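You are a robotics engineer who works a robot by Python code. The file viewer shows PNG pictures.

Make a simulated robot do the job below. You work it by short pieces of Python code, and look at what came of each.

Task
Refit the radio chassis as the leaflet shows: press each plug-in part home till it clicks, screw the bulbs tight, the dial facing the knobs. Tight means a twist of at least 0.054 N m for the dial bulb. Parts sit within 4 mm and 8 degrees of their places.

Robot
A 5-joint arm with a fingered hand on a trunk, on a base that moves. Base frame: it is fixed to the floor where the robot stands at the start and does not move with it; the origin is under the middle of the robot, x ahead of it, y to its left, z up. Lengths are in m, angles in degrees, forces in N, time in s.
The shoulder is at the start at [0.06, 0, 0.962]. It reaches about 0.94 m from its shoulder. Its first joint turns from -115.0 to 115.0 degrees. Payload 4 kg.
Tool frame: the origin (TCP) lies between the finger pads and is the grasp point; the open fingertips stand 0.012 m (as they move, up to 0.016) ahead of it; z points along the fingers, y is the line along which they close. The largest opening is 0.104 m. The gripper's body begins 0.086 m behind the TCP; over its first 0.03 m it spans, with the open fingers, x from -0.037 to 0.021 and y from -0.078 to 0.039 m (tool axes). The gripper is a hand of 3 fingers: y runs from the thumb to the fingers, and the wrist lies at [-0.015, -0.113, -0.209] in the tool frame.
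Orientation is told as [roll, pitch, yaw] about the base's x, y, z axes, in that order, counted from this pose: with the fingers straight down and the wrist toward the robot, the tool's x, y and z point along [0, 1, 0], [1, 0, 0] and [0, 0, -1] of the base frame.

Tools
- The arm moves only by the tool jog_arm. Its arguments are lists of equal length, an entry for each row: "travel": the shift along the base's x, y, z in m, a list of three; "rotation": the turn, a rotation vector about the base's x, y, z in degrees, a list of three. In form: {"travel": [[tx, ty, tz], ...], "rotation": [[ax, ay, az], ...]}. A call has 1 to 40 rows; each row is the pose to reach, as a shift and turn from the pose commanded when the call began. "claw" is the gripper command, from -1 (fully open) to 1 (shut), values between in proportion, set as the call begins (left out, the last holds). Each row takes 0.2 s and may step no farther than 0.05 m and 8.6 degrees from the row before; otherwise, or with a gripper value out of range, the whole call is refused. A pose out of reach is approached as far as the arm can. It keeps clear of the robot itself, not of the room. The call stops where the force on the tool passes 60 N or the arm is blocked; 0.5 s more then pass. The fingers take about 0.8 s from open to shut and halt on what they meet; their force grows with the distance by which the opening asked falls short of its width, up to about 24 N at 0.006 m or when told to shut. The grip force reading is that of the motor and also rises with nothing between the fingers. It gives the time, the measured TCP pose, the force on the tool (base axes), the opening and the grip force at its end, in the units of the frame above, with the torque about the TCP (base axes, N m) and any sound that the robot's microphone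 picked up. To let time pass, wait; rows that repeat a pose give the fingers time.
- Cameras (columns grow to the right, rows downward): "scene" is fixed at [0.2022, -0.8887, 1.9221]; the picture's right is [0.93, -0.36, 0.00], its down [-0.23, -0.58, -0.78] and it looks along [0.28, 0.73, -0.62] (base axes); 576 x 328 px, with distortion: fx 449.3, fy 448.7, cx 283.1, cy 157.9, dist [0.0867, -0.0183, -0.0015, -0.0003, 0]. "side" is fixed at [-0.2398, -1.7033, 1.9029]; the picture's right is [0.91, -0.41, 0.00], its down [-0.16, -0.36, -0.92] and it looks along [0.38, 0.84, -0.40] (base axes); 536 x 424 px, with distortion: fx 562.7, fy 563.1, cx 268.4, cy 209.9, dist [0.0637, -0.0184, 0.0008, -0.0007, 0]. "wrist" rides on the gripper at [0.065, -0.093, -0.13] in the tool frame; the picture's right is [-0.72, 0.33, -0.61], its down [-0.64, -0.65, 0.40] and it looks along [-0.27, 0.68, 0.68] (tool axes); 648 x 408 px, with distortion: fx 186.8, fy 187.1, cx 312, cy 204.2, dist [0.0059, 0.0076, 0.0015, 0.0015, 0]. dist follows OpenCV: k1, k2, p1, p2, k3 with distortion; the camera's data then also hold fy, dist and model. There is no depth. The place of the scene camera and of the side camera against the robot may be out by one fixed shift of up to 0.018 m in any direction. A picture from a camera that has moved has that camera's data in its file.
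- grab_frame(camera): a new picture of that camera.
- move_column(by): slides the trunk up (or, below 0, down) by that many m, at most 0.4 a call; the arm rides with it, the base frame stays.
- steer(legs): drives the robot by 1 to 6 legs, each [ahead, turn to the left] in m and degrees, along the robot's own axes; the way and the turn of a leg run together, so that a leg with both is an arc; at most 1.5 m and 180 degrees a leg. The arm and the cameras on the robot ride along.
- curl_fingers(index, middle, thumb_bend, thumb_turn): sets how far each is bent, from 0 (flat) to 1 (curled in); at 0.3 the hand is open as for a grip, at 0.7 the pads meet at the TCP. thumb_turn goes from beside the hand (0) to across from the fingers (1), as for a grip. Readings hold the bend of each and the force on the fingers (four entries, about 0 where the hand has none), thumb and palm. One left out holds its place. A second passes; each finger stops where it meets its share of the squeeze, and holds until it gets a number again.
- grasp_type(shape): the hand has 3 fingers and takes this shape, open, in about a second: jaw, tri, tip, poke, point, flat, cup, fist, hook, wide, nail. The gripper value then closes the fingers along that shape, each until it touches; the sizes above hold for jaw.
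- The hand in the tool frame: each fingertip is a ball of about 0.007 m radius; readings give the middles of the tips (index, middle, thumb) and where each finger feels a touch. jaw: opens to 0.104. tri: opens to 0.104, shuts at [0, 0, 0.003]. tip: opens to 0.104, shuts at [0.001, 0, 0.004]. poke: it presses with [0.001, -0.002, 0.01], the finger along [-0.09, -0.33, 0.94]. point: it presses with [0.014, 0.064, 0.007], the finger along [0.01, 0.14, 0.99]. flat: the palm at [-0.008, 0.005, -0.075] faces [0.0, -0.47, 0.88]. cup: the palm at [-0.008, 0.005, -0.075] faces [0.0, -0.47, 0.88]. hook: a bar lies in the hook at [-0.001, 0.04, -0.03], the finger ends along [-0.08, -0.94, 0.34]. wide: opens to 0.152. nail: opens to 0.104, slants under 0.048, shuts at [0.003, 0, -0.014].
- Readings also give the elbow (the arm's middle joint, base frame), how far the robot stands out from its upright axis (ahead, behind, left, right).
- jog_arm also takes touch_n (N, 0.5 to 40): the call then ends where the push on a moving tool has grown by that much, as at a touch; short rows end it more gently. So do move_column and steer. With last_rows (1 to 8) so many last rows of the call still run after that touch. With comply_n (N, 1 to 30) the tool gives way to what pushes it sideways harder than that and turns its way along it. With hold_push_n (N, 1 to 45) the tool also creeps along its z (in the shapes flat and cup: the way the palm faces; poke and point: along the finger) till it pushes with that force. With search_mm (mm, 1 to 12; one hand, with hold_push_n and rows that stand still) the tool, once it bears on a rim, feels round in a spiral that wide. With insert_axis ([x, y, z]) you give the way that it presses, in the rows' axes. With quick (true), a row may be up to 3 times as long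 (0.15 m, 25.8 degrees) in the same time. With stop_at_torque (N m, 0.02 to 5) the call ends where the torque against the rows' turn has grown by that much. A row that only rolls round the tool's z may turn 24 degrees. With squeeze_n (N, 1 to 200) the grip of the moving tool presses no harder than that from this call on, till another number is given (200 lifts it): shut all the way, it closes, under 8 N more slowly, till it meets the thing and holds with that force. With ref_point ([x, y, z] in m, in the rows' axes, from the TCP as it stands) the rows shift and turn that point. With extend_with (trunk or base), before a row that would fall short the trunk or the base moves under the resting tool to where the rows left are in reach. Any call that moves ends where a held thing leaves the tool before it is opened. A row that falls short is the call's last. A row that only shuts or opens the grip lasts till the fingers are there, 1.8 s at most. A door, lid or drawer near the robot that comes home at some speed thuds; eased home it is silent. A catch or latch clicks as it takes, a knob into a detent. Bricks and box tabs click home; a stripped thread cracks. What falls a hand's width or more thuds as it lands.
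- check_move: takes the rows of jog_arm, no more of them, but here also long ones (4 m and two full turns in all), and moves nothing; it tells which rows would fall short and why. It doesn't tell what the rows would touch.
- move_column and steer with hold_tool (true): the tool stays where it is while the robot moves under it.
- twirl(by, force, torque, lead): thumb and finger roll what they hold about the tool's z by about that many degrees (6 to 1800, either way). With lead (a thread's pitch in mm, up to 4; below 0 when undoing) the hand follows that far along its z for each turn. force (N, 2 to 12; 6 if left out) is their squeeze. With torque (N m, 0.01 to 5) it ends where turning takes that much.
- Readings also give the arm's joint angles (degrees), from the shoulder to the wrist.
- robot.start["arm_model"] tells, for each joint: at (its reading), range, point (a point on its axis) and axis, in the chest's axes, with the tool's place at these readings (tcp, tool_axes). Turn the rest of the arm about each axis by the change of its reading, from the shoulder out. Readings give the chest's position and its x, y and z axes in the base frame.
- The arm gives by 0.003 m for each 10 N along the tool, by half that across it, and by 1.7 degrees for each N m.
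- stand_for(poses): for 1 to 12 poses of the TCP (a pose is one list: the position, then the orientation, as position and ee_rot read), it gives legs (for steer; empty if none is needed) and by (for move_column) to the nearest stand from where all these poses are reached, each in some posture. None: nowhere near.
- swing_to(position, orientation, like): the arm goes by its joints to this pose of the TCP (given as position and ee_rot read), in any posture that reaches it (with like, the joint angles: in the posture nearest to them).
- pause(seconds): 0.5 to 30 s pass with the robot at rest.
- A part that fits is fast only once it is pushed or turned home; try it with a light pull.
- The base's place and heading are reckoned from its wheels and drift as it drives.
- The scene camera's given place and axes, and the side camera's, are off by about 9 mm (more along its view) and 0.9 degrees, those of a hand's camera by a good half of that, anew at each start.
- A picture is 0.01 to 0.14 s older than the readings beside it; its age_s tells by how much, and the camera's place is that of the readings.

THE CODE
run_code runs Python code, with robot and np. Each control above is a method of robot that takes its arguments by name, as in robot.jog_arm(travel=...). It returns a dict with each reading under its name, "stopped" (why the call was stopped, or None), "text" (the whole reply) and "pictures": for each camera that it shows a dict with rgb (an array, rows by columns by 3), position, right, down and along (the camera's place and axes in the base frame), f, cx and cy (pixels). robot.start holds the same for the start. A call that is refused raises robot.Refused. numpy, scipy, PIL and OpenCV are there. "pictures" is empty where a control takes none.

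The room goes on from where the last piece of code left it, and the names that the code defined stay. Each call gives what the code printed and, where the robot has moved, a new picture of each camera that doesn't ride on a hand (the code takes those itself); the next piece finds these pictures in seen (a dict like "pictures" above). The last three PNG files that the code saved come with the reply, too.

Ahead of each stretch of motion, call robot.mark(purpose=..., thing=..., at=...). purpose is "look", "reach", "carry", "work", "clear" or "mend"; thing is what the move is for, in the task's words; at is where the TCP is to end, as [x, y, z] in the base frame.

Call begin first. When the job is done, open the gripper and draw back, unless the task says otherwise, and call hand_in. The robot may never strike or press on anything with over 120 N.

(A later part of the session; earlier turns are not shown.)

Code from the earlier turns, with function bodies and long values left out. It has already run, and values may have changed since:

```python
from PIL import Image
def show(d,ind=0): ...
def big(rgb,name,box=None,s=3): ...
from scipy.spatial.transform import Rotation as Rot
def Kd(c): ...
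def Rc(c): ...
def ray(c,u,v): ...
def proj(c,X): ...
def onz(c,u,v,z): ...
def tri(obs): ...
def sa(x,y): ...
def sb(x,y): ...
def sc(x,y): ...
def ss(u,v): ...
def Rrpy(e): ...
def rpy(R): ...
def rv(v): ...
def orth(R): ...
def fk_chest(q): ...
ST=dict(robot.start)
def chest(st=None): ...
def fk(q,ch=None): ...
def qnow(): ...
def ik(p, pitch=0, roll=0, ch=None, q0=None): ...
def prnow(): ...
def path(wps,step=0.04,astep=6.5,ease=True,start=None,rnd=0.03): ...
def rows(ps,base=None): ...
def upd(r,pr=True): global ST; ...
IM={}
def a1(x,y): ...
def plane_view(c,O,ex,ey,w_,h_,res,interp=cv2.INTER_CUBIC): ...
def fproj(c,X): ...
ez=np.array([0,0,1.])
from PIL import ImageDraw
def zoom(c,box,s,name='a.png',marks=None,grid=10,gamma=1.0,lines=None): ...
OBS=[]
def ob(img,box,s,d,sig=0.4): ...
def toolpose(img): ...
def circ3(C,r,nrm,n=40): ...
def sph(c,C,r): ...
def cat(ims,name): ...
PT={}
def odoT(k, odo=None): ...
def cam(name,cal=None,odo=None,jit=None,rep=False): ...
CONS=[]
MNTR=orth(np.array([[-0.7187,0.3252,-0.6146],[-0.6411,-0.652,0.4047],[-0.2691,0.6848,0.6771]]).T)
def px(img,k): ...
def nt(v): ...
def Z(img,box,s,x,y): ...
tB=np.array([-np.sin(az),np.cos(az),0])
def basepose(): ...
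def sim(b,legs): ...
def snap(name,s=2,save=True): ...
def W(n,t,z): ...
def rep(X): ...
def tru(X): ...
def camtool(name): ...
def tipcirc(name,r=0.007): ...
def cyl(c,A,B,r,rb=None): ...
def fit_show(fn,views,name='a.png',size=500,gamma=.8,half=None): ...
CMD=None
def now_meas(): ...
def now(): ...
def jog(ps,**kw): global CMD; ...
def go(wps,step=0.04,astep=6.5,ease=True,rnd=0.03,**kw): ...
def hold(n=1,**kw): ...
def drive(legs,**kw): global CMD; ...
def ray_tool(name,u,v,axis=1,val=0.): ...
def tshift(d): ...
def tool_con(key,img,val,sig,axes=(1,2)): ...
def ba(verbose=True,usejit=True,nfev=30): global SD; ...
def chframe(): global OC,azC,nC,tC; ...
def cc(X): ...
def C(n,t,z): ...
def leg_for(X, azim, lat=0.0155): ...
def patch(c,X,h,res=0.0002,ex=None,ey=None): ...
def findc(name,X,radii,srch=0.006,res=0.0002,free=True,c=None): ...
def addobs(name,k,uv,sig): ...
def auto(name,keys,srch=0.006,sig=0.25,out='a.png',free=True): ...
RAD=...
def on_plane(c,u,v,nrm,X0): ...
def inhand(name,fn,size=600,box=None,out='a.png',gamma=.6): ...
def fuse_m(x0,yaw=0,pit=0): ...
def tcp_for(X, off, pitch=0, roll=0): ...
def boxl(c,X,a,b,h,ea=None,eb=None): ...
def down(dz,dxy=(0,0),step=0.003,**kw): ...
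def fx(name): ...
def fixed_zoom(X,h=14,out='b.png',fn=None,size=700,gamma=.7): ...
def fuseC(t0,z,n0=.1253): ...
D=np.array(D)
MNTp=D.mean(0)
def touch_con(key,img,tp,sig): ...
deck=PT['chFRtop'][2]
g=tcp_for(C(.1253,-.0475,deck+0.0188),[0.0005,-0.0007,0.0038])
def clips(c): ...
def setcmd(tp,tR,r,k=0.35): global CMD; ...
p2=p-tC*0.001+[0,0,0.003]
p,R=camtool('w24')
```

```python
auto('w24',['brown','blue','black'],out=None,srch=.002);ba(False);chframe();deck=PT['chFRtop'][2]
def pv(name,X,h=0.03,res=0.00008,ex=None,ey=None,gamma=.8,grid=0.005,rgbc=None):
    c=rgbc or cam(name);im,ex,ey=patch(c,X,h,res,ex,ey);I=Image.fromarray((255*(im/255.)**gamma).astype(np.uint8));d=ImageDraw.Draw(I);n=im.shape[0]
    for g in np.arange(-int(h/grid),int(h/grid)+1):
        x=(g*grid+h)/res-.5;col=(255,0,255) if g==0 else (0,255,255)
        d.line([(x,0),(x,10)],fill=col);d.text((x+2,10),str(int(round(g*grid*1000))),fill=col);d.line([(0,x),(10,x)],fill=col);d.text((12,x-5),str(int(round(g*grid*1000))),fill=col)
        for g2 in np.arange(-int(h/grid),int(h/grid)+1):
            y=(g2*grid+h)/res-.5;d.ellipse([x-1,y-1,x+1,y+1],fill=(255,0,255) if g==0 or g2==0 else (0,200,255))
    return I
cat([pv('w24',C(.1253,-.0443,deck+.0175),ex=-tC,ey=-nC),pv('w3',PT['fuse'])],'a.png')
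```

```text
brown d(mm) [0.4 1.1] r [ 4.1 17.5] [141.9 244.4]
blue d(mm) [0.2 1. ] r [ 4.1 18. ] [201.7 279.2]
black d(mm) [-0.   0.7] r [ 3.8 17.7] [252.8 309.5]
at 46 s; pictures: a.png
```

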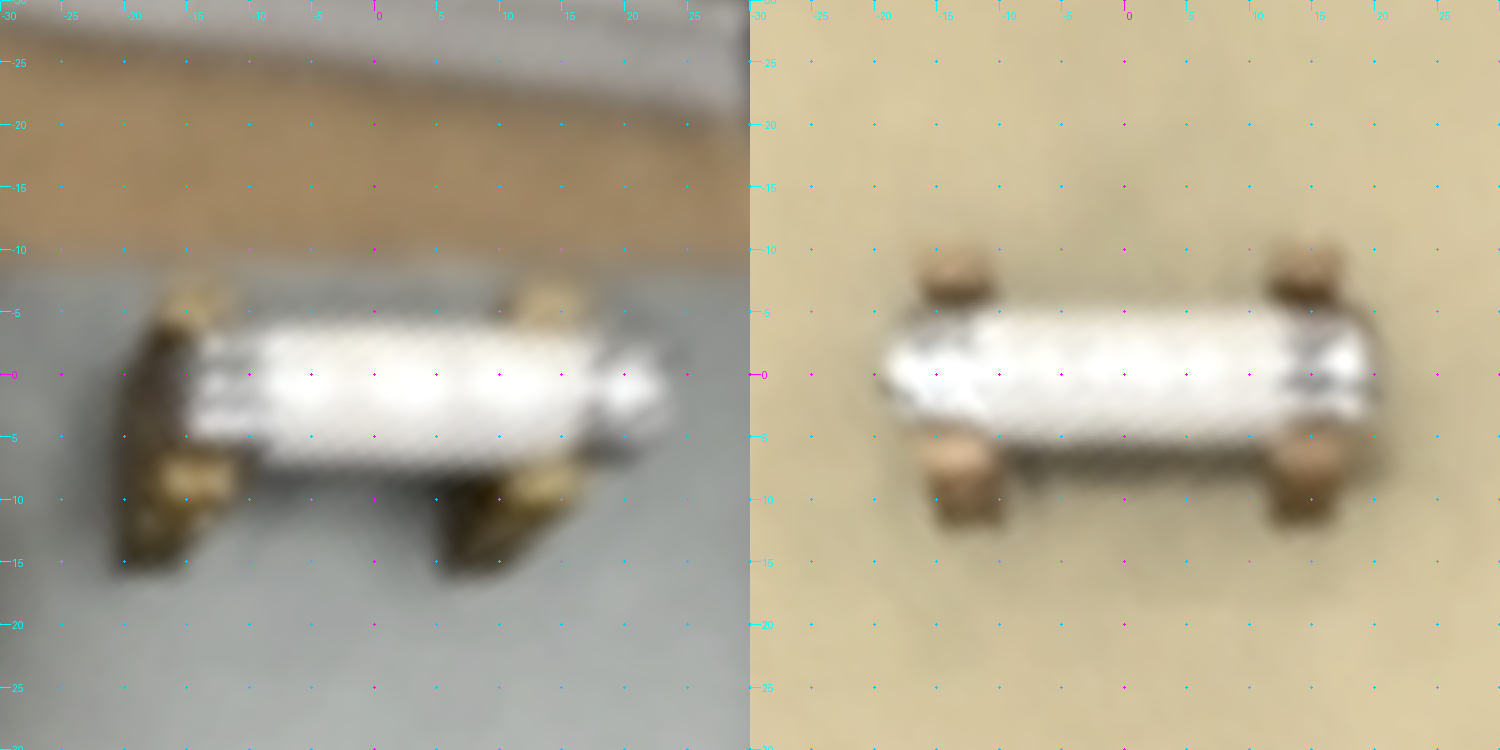

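```python
for n in('w20','w21','w22','w23'): auto(n,['brown','blue','black'],out=None,srch=.002)
ba(False);chframe();deck=PT['chFRtop'][2]
X=C(.1243,-.035,deck+.0175)
cat([pv(n,X,h=.016,res=.00008,ex=-tC,ey=-nC,gamma=.55,grid=.002) for n in('w20','w21','w23','w24')],'a.png')
cat([pv(n,PT['fuse']+tB*.0093,h=.016,res=.00008,gamma=.8,grid=.002) for n in('w4','w3')],'b.png')
```

```text
brown d(mm) [ 0.7 -0.5] r [ 4.2 17.8] [144.6 225.5]
blue d(mm) [ 0.8 -0.6] r [ 4.1 18.1] [222.  273.1]
black d(mm) [ 0.7 -0.3] r [ 3.7 17.7] [284.4 312.1]
brown d(mm) [ 0.4 -0.9] r [ 4.3 17.8] [127.6 208.5]
blue d(mm) [ 0.4 -0.4] r [ 4.1 18. ] [218.  264.2]
black d(mm) [-0.1  0.2] r [ 3.8 17.6] [287.8 308.5]
brown d(mm) [0.8 0.9] r [ 4.3 17.9] [135.7 209.9]
blue d(mm) [0.7 1.1] r [ 4.1 17.9] [223.4 264.8]
black d(mm) [0.5 1.3] r [ 3.8 17.6] [292.2 308.7]
brown d(mm) [-0.9 -0.8] r [ 4.2 17.8] [136.8 211.6]
blue d(mm) [-0.8 -0.2] r [ 4.1 18.1] [223.4 265.5]
black d(mm) [-1.1  0.1] r [ 3.8 17.4] [291.4 309.1]
at 46 s; pictures: a.png, b.png
```

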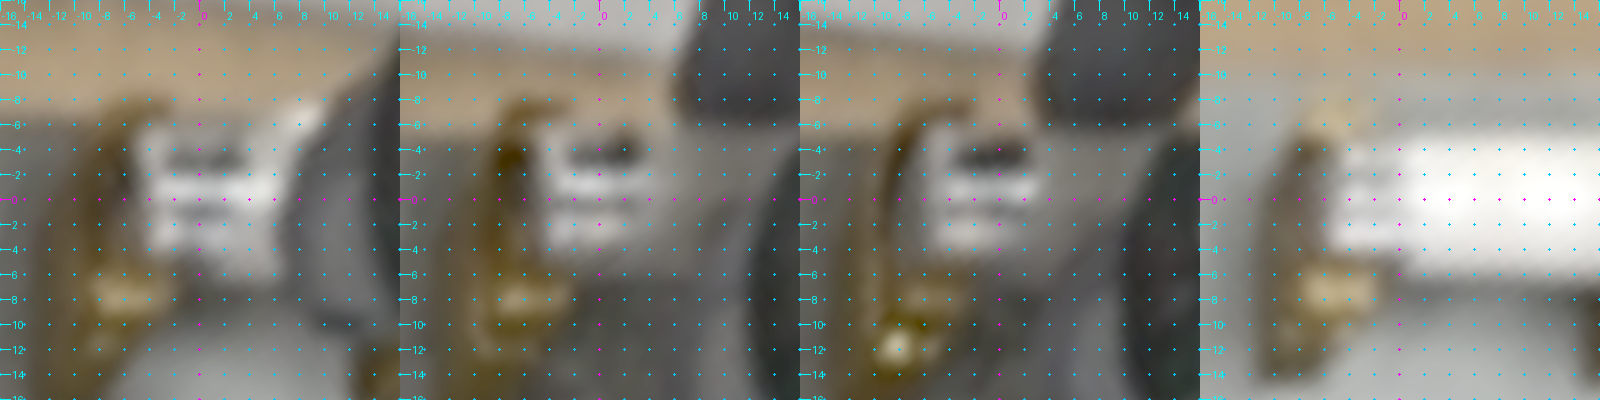

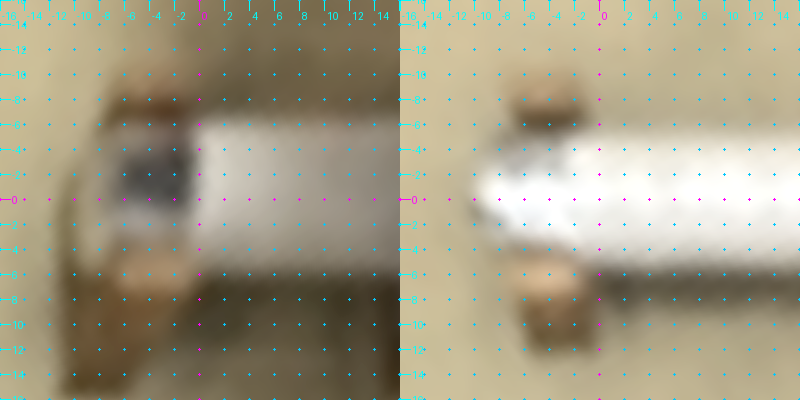

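```python
def sidev(name,X,h=.016,res=.00008,ex=None,gamma=.5,grid=.002): return pv(name,X,h,res,ex=nC if ex is None else ex,ey=-ez,gamma=gamma,grid=grid)
X=C(.1243,-.0303+.003,deck+.012)
cat([sidev(n,X) for n in('w13','w14','w15','w20')],'a.png')
cat([zoom(cam('w13'),(105,50,165,140),8,None),zoom(cam('w13'),(222,158,282,218),12,None)],'b.png')
cat([zoom(cam('w12'),(0,35,80,120),8,None),zoom(cam('w12'),(145,125,200,180),12,None)],'c.png')
```

```text
at 46 s; pictures: a.png, b.png, c.png
```

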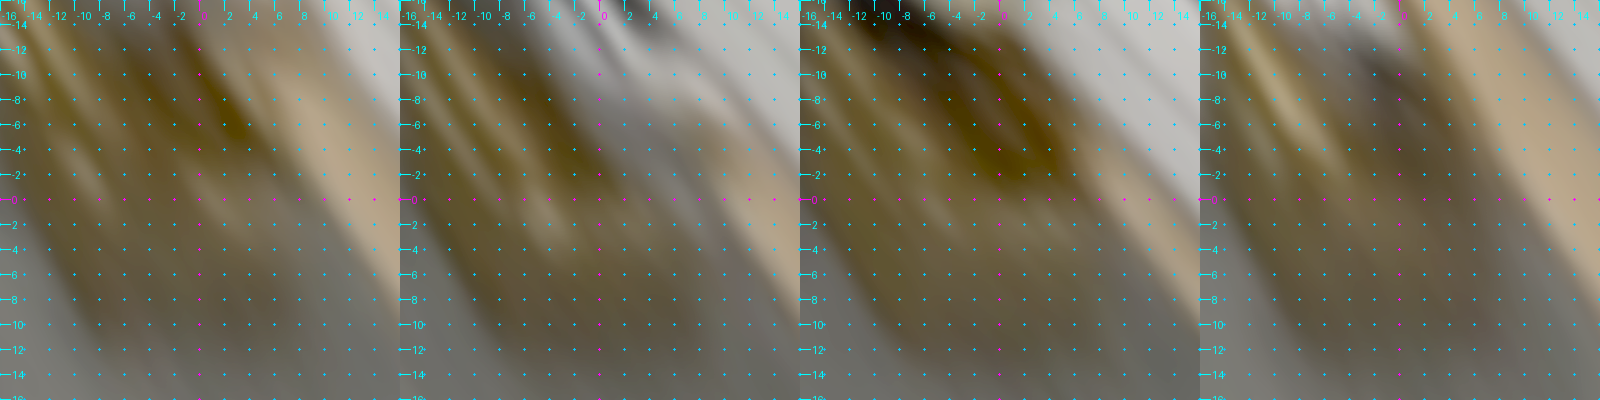

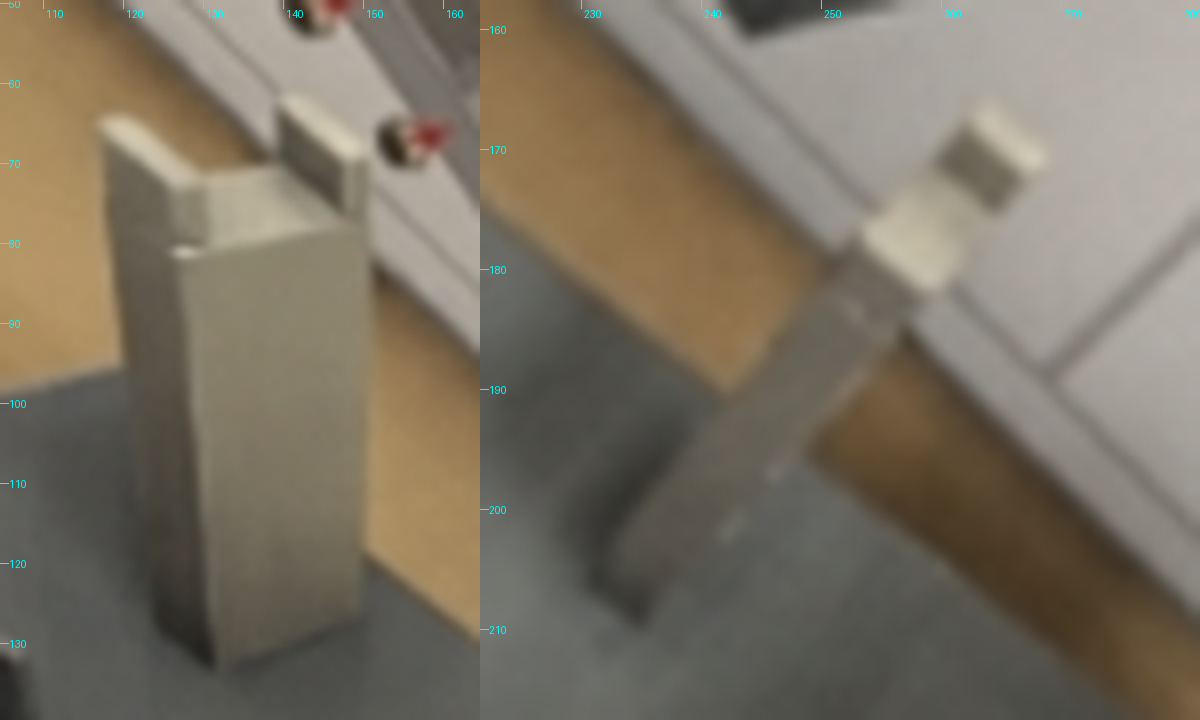

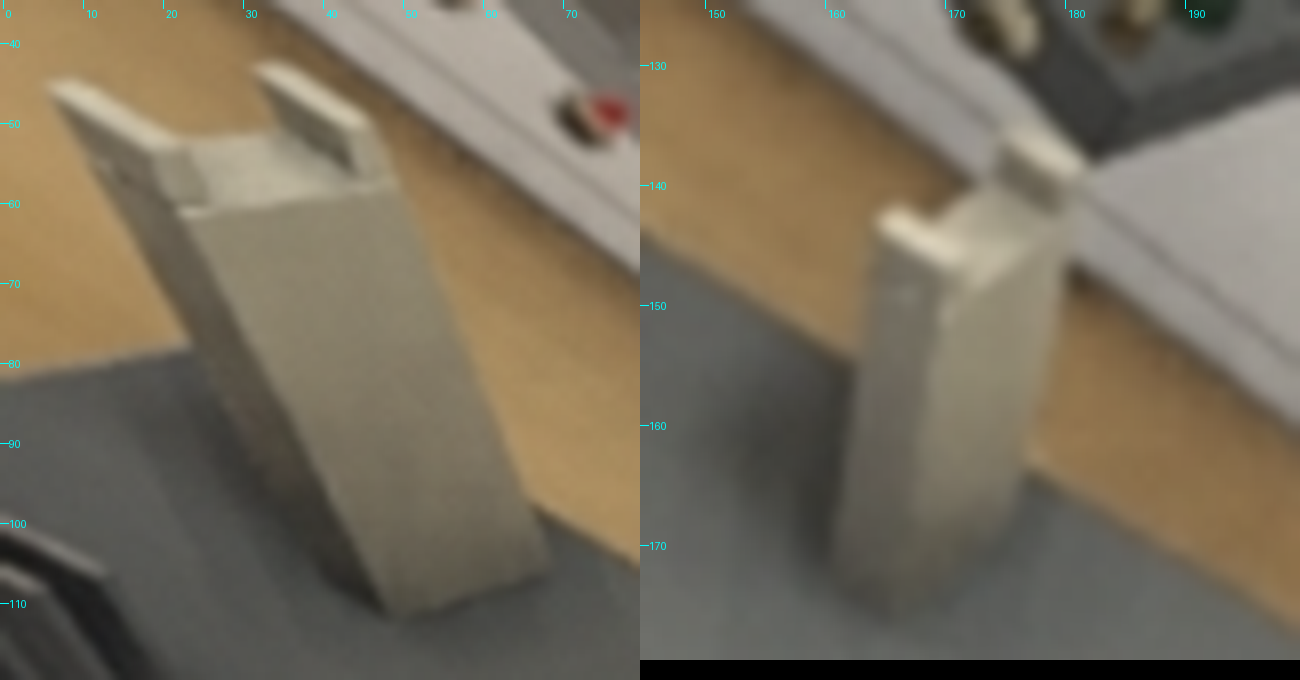

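```python
ob('w13',(105,50),8,dict(pLN=(150,155),pLF=(322,126)),.5);ob('w13',(222,158),12,dict(pRN=(420,262),pRF=(530,138)),.5)
ob('w12',(0,35),8,dict(pLN=(120,118),pLF=(315,96)),.5);ob('w12',(145,125),12,dict(pRN=(282,236),pRF=(408,148)),.5)
ob('w12',(0,0),2.4,dict(rodL=(836,802),rodR=(956,884)),.6)
CONS.append(lambda p:np.array([p['rodL'][2]-p['rodR'][2],p['pLN'][2]-p['pLF'][2],p['pRN'][2]-p['pRF'][2],p['pLN'][2]-p['pRN'][2]])/.0005)
ba();chframe();deck=PT['chFRtop'][2]
for k in('pLN','pLF','pRN','pRF'): print(k,cc(PT[k]),PT[k][2]-deck)
print(nt(PT['rodL']),nt(PT['rodR']),nt(PT['fuse']))
rodc=PT['rodR']+tB*0.065
im,ex,ey=patch(cam('w4'),rodc,0.075,0.0001);I=pv('w4',rodc,.075,.0001).crop((0,550,1500,950));J=pv('w12',rodc,.075,.0001).crop((0,550,1500,950));K=pv('w24',rodc,.075,.0001).crop((0,550,1500,950))
o=Image.new('RGB',(1500,1200));o.paste(I,(0,0));o.paste(J,(0,400));o.paste(K,(0,800));o.save('a.png')
```

```text
cost 63.1 518 237 wrist [-0.0028  0.0008 -0.0098 -0.1357 -0.2016  0.2737] [0.0008 0.0008 0.0011 0.13   0.0927 0.1003]
odo [-0.0087 -0.0014  1.1228] [0.0009 0.0015 0.1287]
  res side chFRtop [ 0.0359 -1.0069]
  res w12 knob2 [0.7292 1.5213]
pLN [0.1236 0.1316 0.9244] 0.05477028914608173
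pLF [0.1377 0.1317 0.9244] 0.054717635529600184
pRN [0.1222 0.0309 0.9245] 0.05490092115781653
pRF [0.1368 0.0308 0.9246] 0.05492194132727968
[ 0.7838 -0.0177  0.8449] [ 0.7846 -0.1491  0.8452] [ 0.7913 -0.2834  0.8432]
at 46 s; pictures: a.png
```

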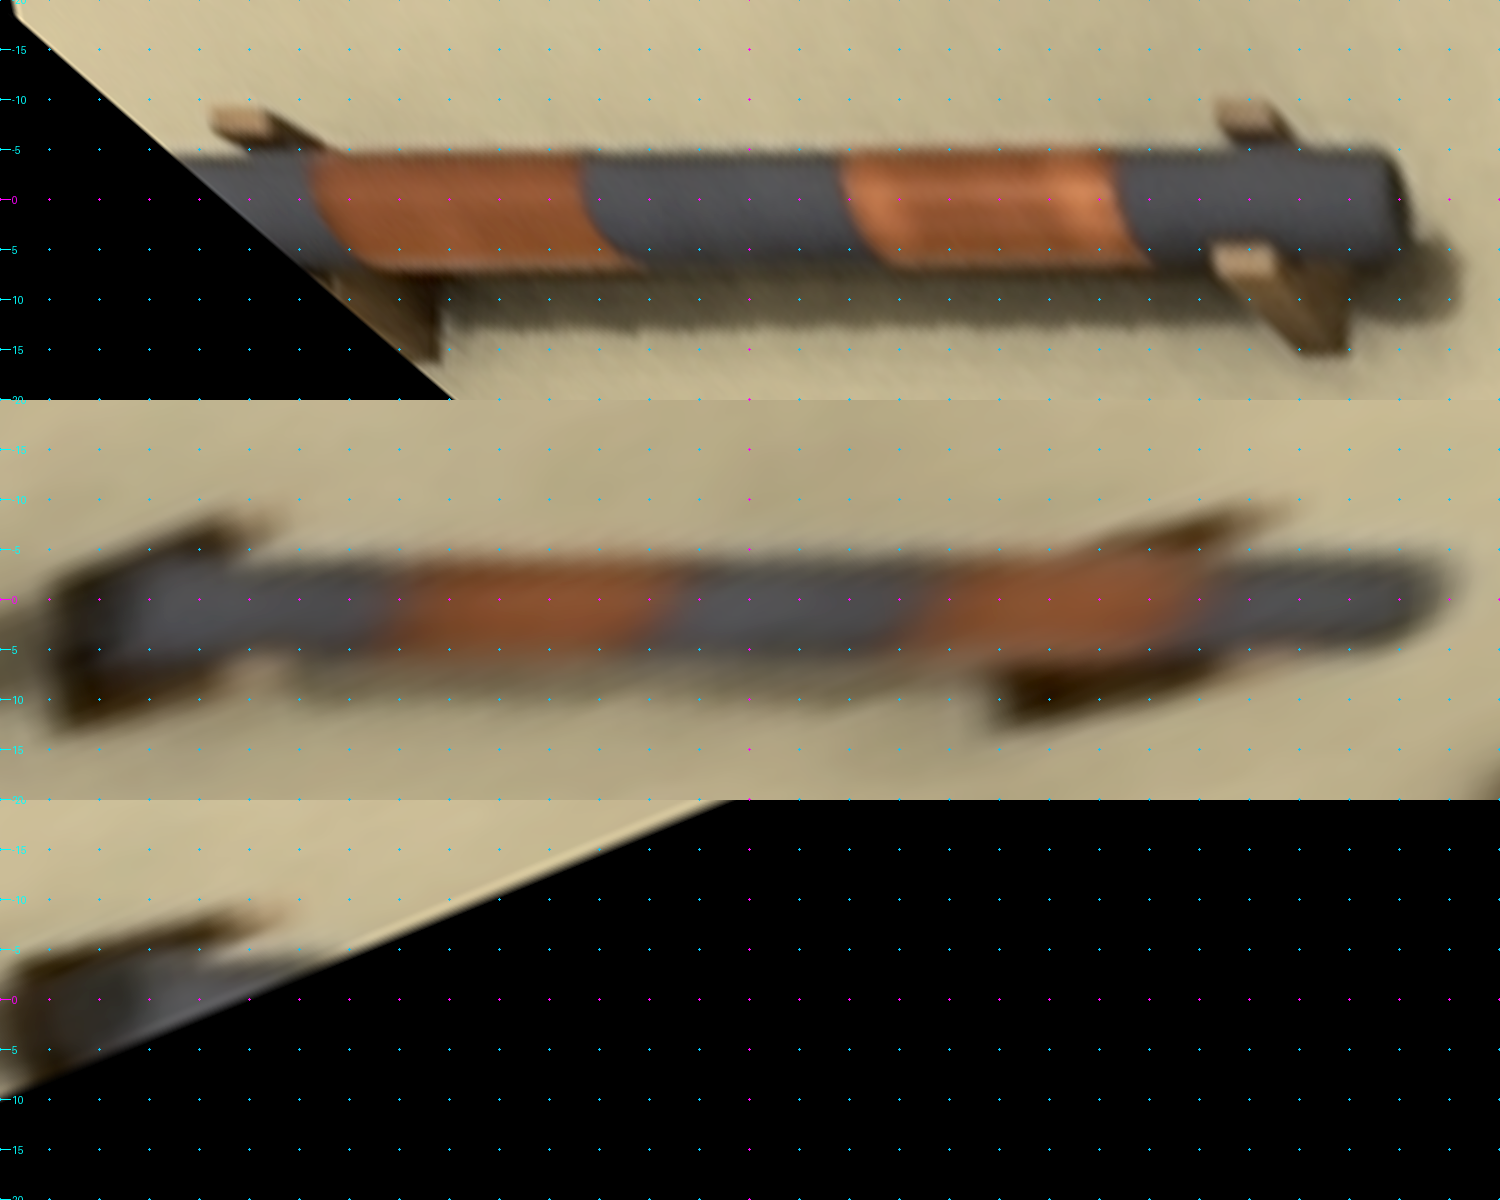

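```python
OBS[:]=[o for o in OBS if not(o[0]=='w12' and o[1]=='knob2')]
rodc=W(0.7843,-0.0845,0.8435)
d=leg_for(rodc,16.8);print(d)
robot.mark(purpose='reach',thing='ferrite rod',at=rep(rodc).tolist())
drive([(d,0)])
upd(robot.grasp_type(shape='jaw'))
c=snap('w25',save=False)
offR=np.array([-0.001,-0.0005,0.0045])
h=tcp_for(rodc+[0,0,.045],offR)
go([np.r_[h[:2],0.95],h],step=0.035,claw=0.42);print(ST['fingertips'])
c=snap('w26',2.4);big(IM['w25']['rgb'],'a.png',None,2.4)
```

```text
0.25759918112885183
t 48.5 p [0.7898, 0.2331, 0.9759] e [0.0, 0.1, 23.4] F [0.6, -0.1, -0.4] T [-0.01, 0.01, -0.03] w 0.0215 g 0.1 ff [0.0, 0.0, 0.0, 0.1, 0.0, 0.1] stop None []
base [  0.1728   0.0146 -74.3529] [0.1725, 0.0143, -74.3]
t 49.4 p [0.7899, 0.2328, 0.9759] e [0.0, 0.1, 23.4] F [0.6, 0.0, 1.1] T [0.01, -0.02, 0.0] w 0.0968 g 0.0 ff [0.0, 0.0, 0.0, 0.0, 0.1, 0.0] stop None []
t 51.1 p [0.7828, 0.1377, 0.8922] e [0.1, -0.1, 15.5] F [0.1, -0.3, 1.0] T [0.03, -0.01, 0.0] w 0.0331 g 3.0 ff [0.0, 0.0, 0.1, 0.0, 0.0, 0.0] stop None ["joints allow a turn about the tool's z of: [0.0, 0.0]"]
[[0.0058, 0.0231, 0.0033], [-0.011, 0.0228, 0.0035], [-0.0004, -0.0236, 0.003]]
at 51 s; pictures: scene, side, w26.png, a.png
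```

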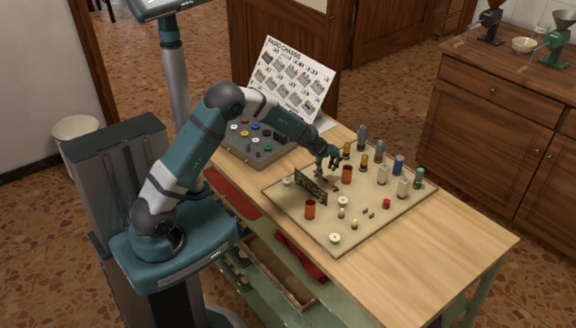

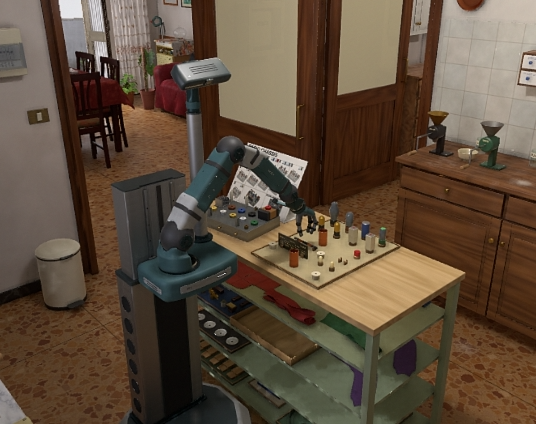

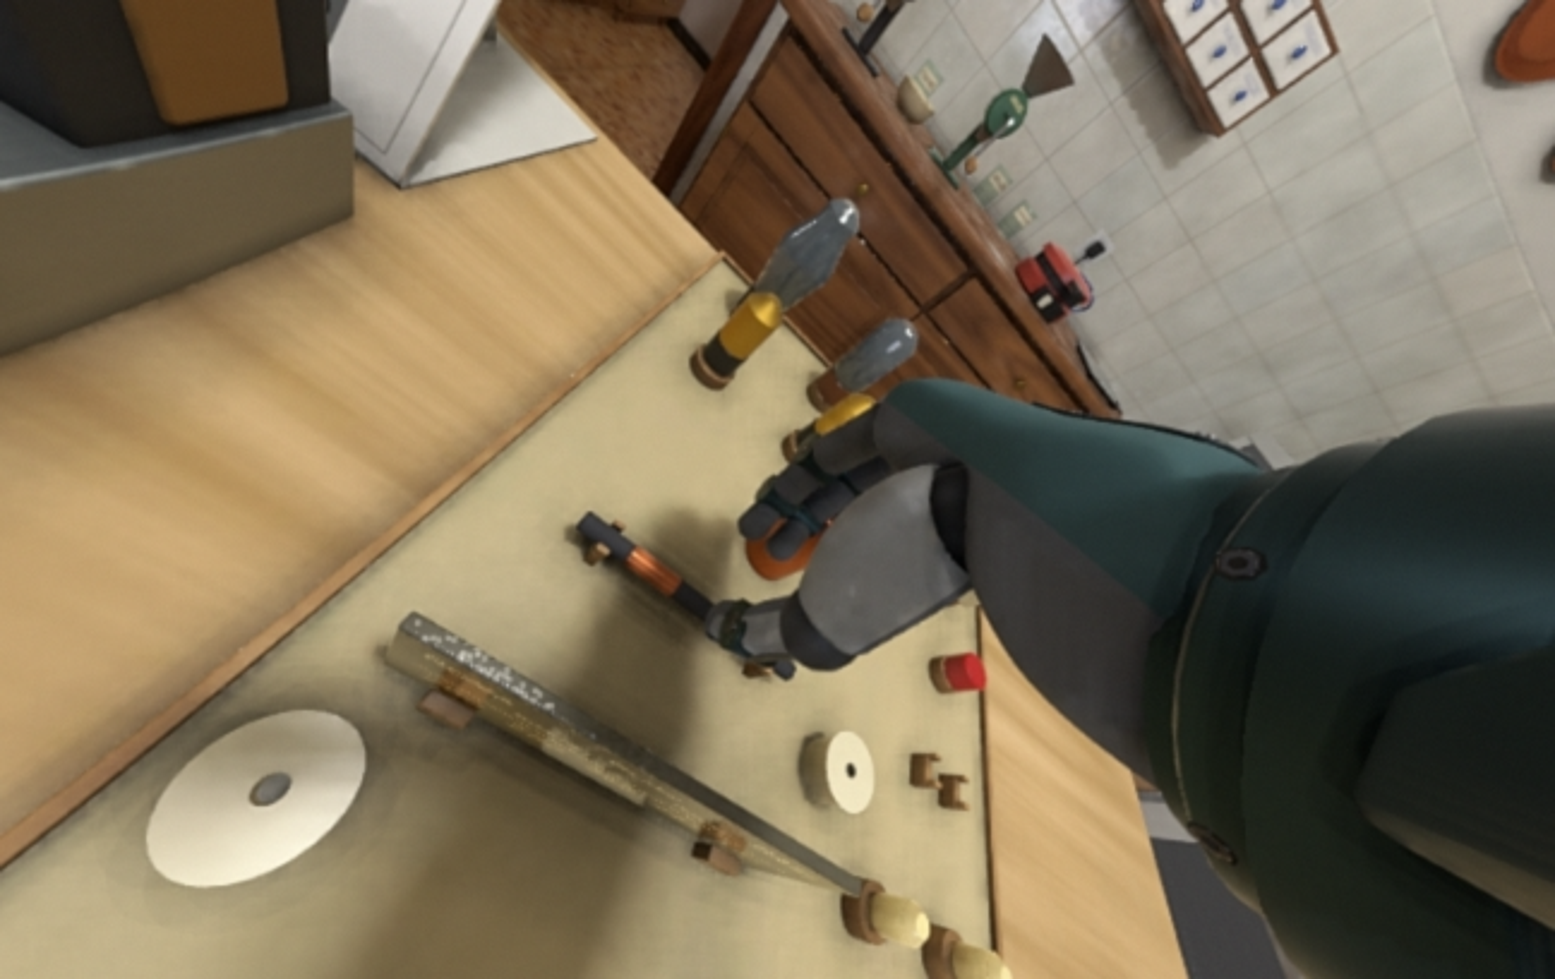

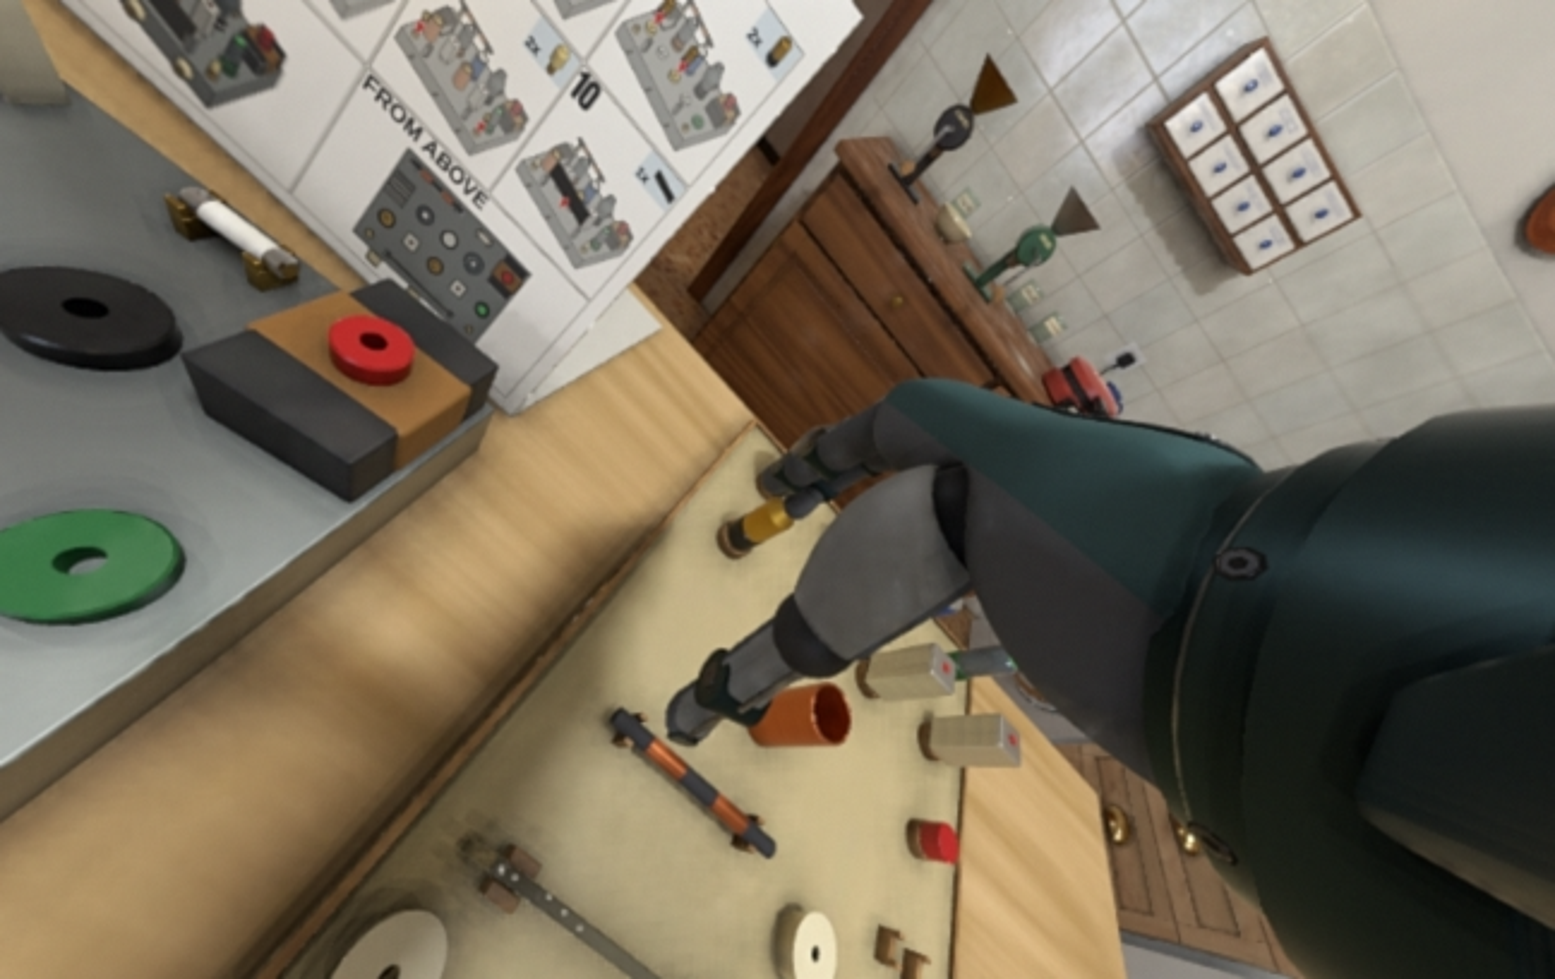

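```python
RAD['knob1']=RAD['knob2']=RAD['knob3']=(.003,.0171)
auto('w25',['green','black','red','knob2'],srch=.008,out=None)
ba(False)
auto('w26',['knob1','knob2'],srch=.008,out=None)
ob('w25',(0,0),2.4,dict(if1=(946,667),if2=(1012,740)),.5)
ba();chframe();deck=PT['chFRtop'][2]
RAD['sh1']=RAD['sh2']=(.0165,.0185)
print(nt(PT['sh1']),nt(PT['dialTL']),nt(PT['dialTR']),nt(PT['rodL']),nt(PT['rodR']))
I=pv('w26',rodc,.075,.0001).crop((0,550,1500,950));J=pv('w25',rodc,.075,.0001).crop((0,550,1500,950))
o=Image.new('RGB',(1500,800));o.paste(I,(0,0));o.paste(J,(0,400));o.save('a.png')
cat([pv(n,PT['sh1'],.03,.00012) for n in('w3','w4','w25')],'b.png')
```

```text
green d(mm) [ 2.4 -0.3] r [ 4.2 16.9] [ 33.4 233.1]
black d(mm) [ 2.1 -0.1] r [ 4.  17.3] [ 35.7 128. ]
red d(mm) [ 2.1 -0.6] r [ 3.9 13.1] [155.3 142. ]
knob2 d(mm) [ 2.6 -2. ] r [ 2.2 16.9] [339.2 396.7]
knob1 d(mm) [ 0.6 -1. ] r [ 3.3 17.2] [112.4 328.4]
knob2 d(mm) [ 0.7 -1.4] r [ 2.5 17.2] [354.1 320.6]
cost 58.3 547 252 wrist [-0.0028  0.0009 -0.0101 -0.1043 -0.2234  0.2733] [0.0008 0.0008 0.0011 0.1237 0.0899 0.0981]
odo [-0.006   0.001   1.0967] [0.001  0.0014 0.1142]
[ 0.8515 -0.1198  0.8939] [ 0.7106 -0.0016  0.8867] [ 0.7113 -0.1691  0.8867] [ 0.7847 -0.0176  0.8445] [ 0.7852 -0.1496  0.8448]
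at 51 s; pictures: a.png, b.png
```

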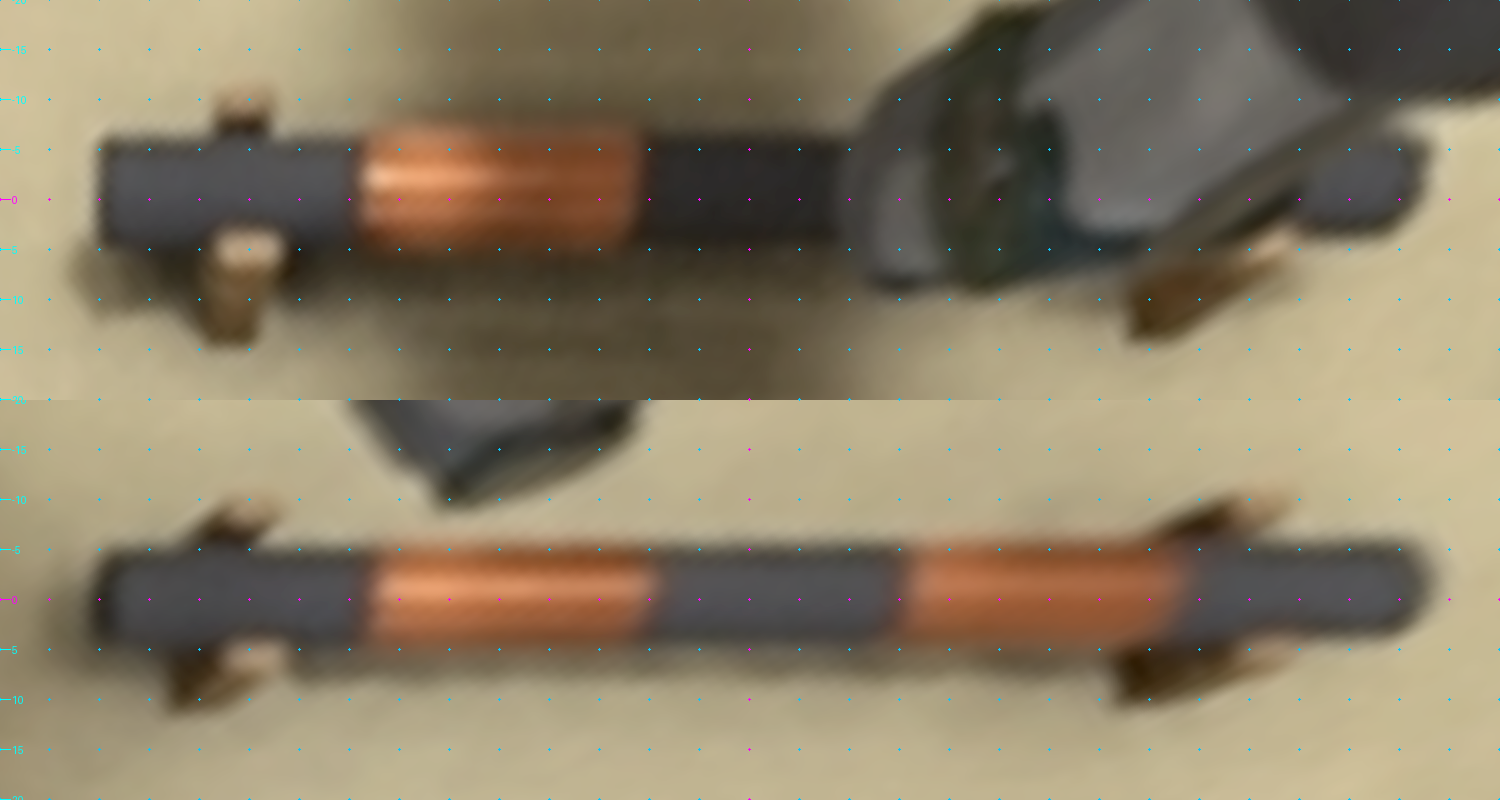

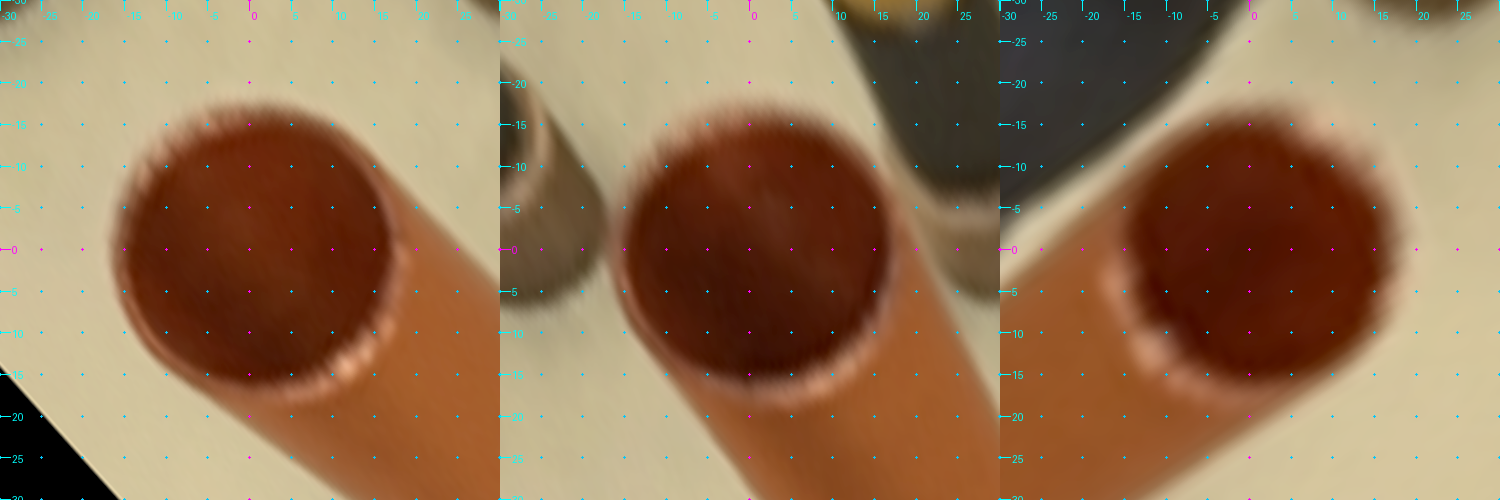

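```python
rodc=W(0.7852,-0.0845,0.844)
g=tcp_for(rodc,[-0.001,-0.0005,0.0047])
robot.mark(purpose='reach',thing='ferrite rod',at=g.tolist())
go([g],step=0.013,claw=0.58);print(ST['fingertips'])
r=hold(1,claw=1,squeeze_n=5);print(ST['fingertips'])
c=snap('w27',save=False);p,R=camtool('w27');print(R.T@(rodc-p))
zoom(cam('w27'),(230,170,370,290),8,'a.png',gamma=.6);
```

```text
t 52.5 p [0.784, 0.1366, 0.8487] e [0.0, 0.0, 15.4] F [0.3, -0.6, 0.7] T [0.01, 0.0, -0.03] w 0.0198 g 0.1 ff [0.0, 0.0, 0.0, 0.1, 0.0, 0.1] stop None ["joints allow a turn about the tool's z of: [0.0, 0.0]"]
[[0.0059, 0.0167, 0.0044], [-0.0111, 0.0173, 0.0039], [0.0003, -0.0193, 0.003]]
t 53.6 p [0.7839, 0.1367, 0.8487] e [0.0, 0.0, 15.4] F [-0.7, -0.1, 0.2] T [-0.01, 0.03, 0.06] w 0.0043 g 5.0 ff [3.4, 2.3, 0.0, 0.0, 6.5, 0.0] stop None ['mean force: [-0.31, -0.08, 0.16]', 'touch: [[0.0056, 0.0037, 0.004], [-0.0111, 0.005, 0.0043], [-0.0003, -0.0049, 0.0029]]', "joints allow a turn about the tool's z of: [0.0, 0.0]"]
[[0.0054, 0.0089, 0.0044], [-0.0113, 0.0105, 0.004], [0.0002, -0.0109, 0.0031]]
[-0.0016 -0.0006  0.0054]
at 54 s; pictures: scene, side, a.png
```

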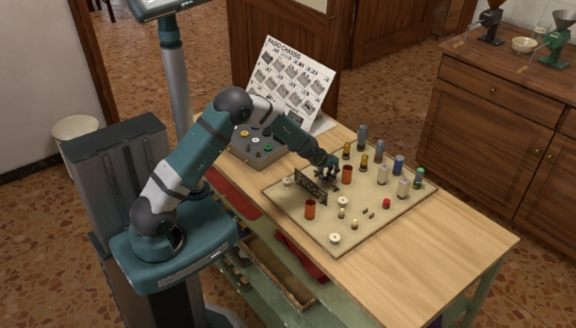

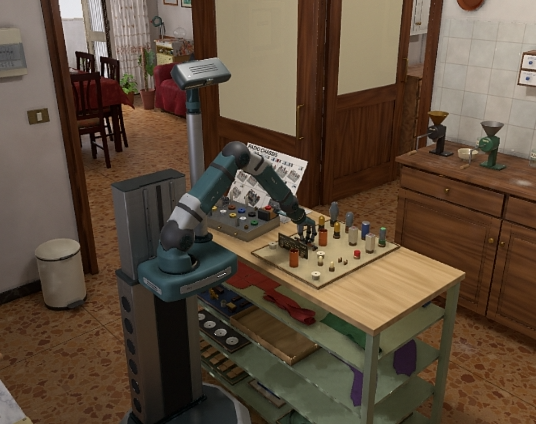

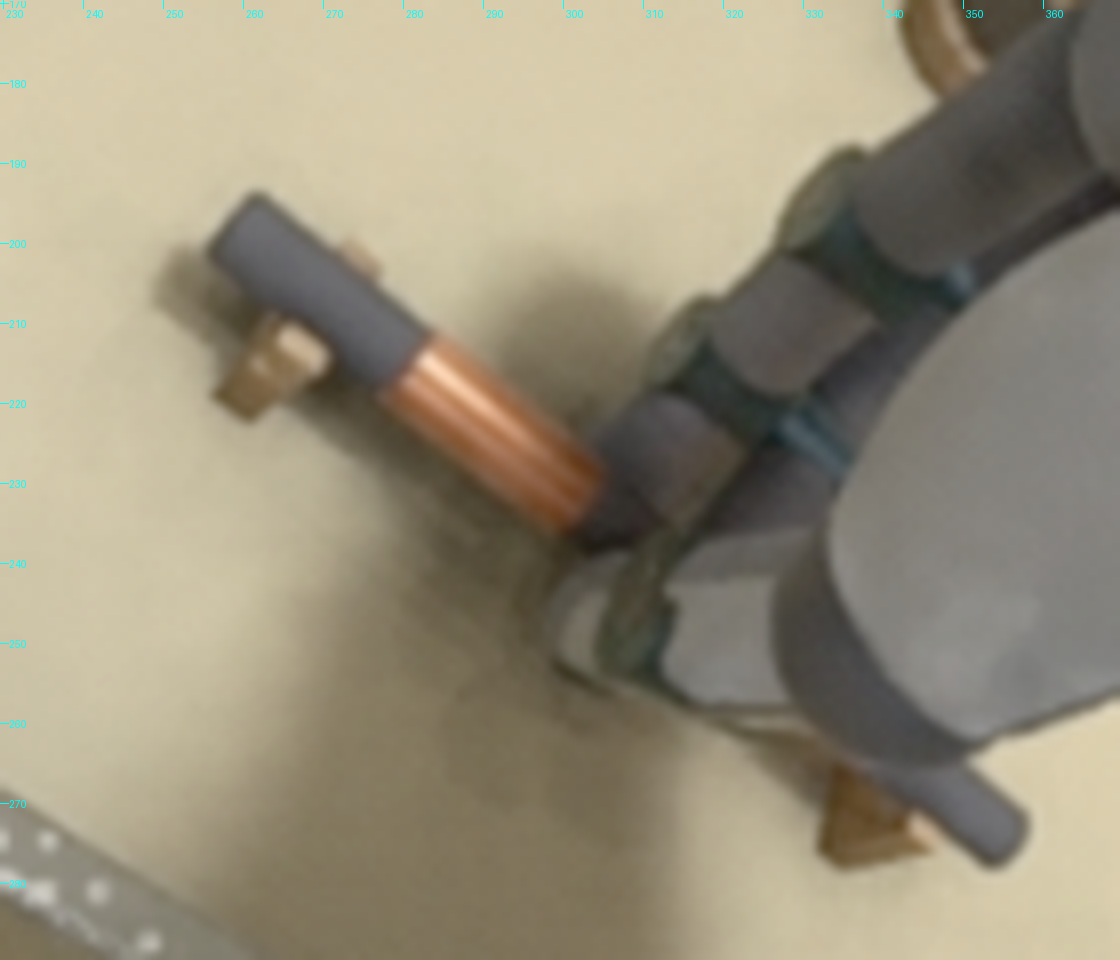

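```python
post=C(0.1301,0.0812,deck+0.055)
robot.mark(purpose='carry',thing='ferrite rod',at=rep(post).tolist())
p,R=now();go([p+[0,0,.025],p+[0,0,0.125]],step=0.028);print(ST['fingertips'])
c=snap('w28',save=False)
def rod_m(x0,yaw=0,pit=0,y0=-0.0003,z0=0.0036):
    a=rv([0,0,yaw])@rv([0,pit,0])@np.array([1.,0,0]);m=np.array([0,y0,z0])
    return lambda c,p,R:cyl(c,p+R@(m+a*(x0+.065)),p+R@(m+a*(x0-.065)),.0045)+cyl(c,p+R@(m+a*(x0+.039)),p+R@(m+a*(x0+.012)),.005)[:2]
cat([inhand(n,rod_m(-0.0016),800,(240,175,370,295),None) for n in('w27','w28')],'a.png')
```

```text
t 55.3 p [0.7842, 0.1381, 0.9734] e [0.0, -0.1, 15.5] F [0.6, -0.5, -0.4] T [0.01, -0.04, -0.01] w 0.0025 g 5.3 ff [3.9, 2.2, 0.0, 0.1, 6.2, 0.0] stop None ['touch: [[0.008, 0.0048, 0.0043], [-0.0108, 0.0045, 0.0037], [-0.0002, -0.0045, 0.004]]', "joints allow a turn about the tool's z of: [0.0, 0.0]"]
[[0.0069, 0.0089, 0.0036], [-0.0113, 0.0105, 0.004], [-0.0002, -0.0109, 0.0035]]
at 55 s; pictures: scene, side, a.png
```

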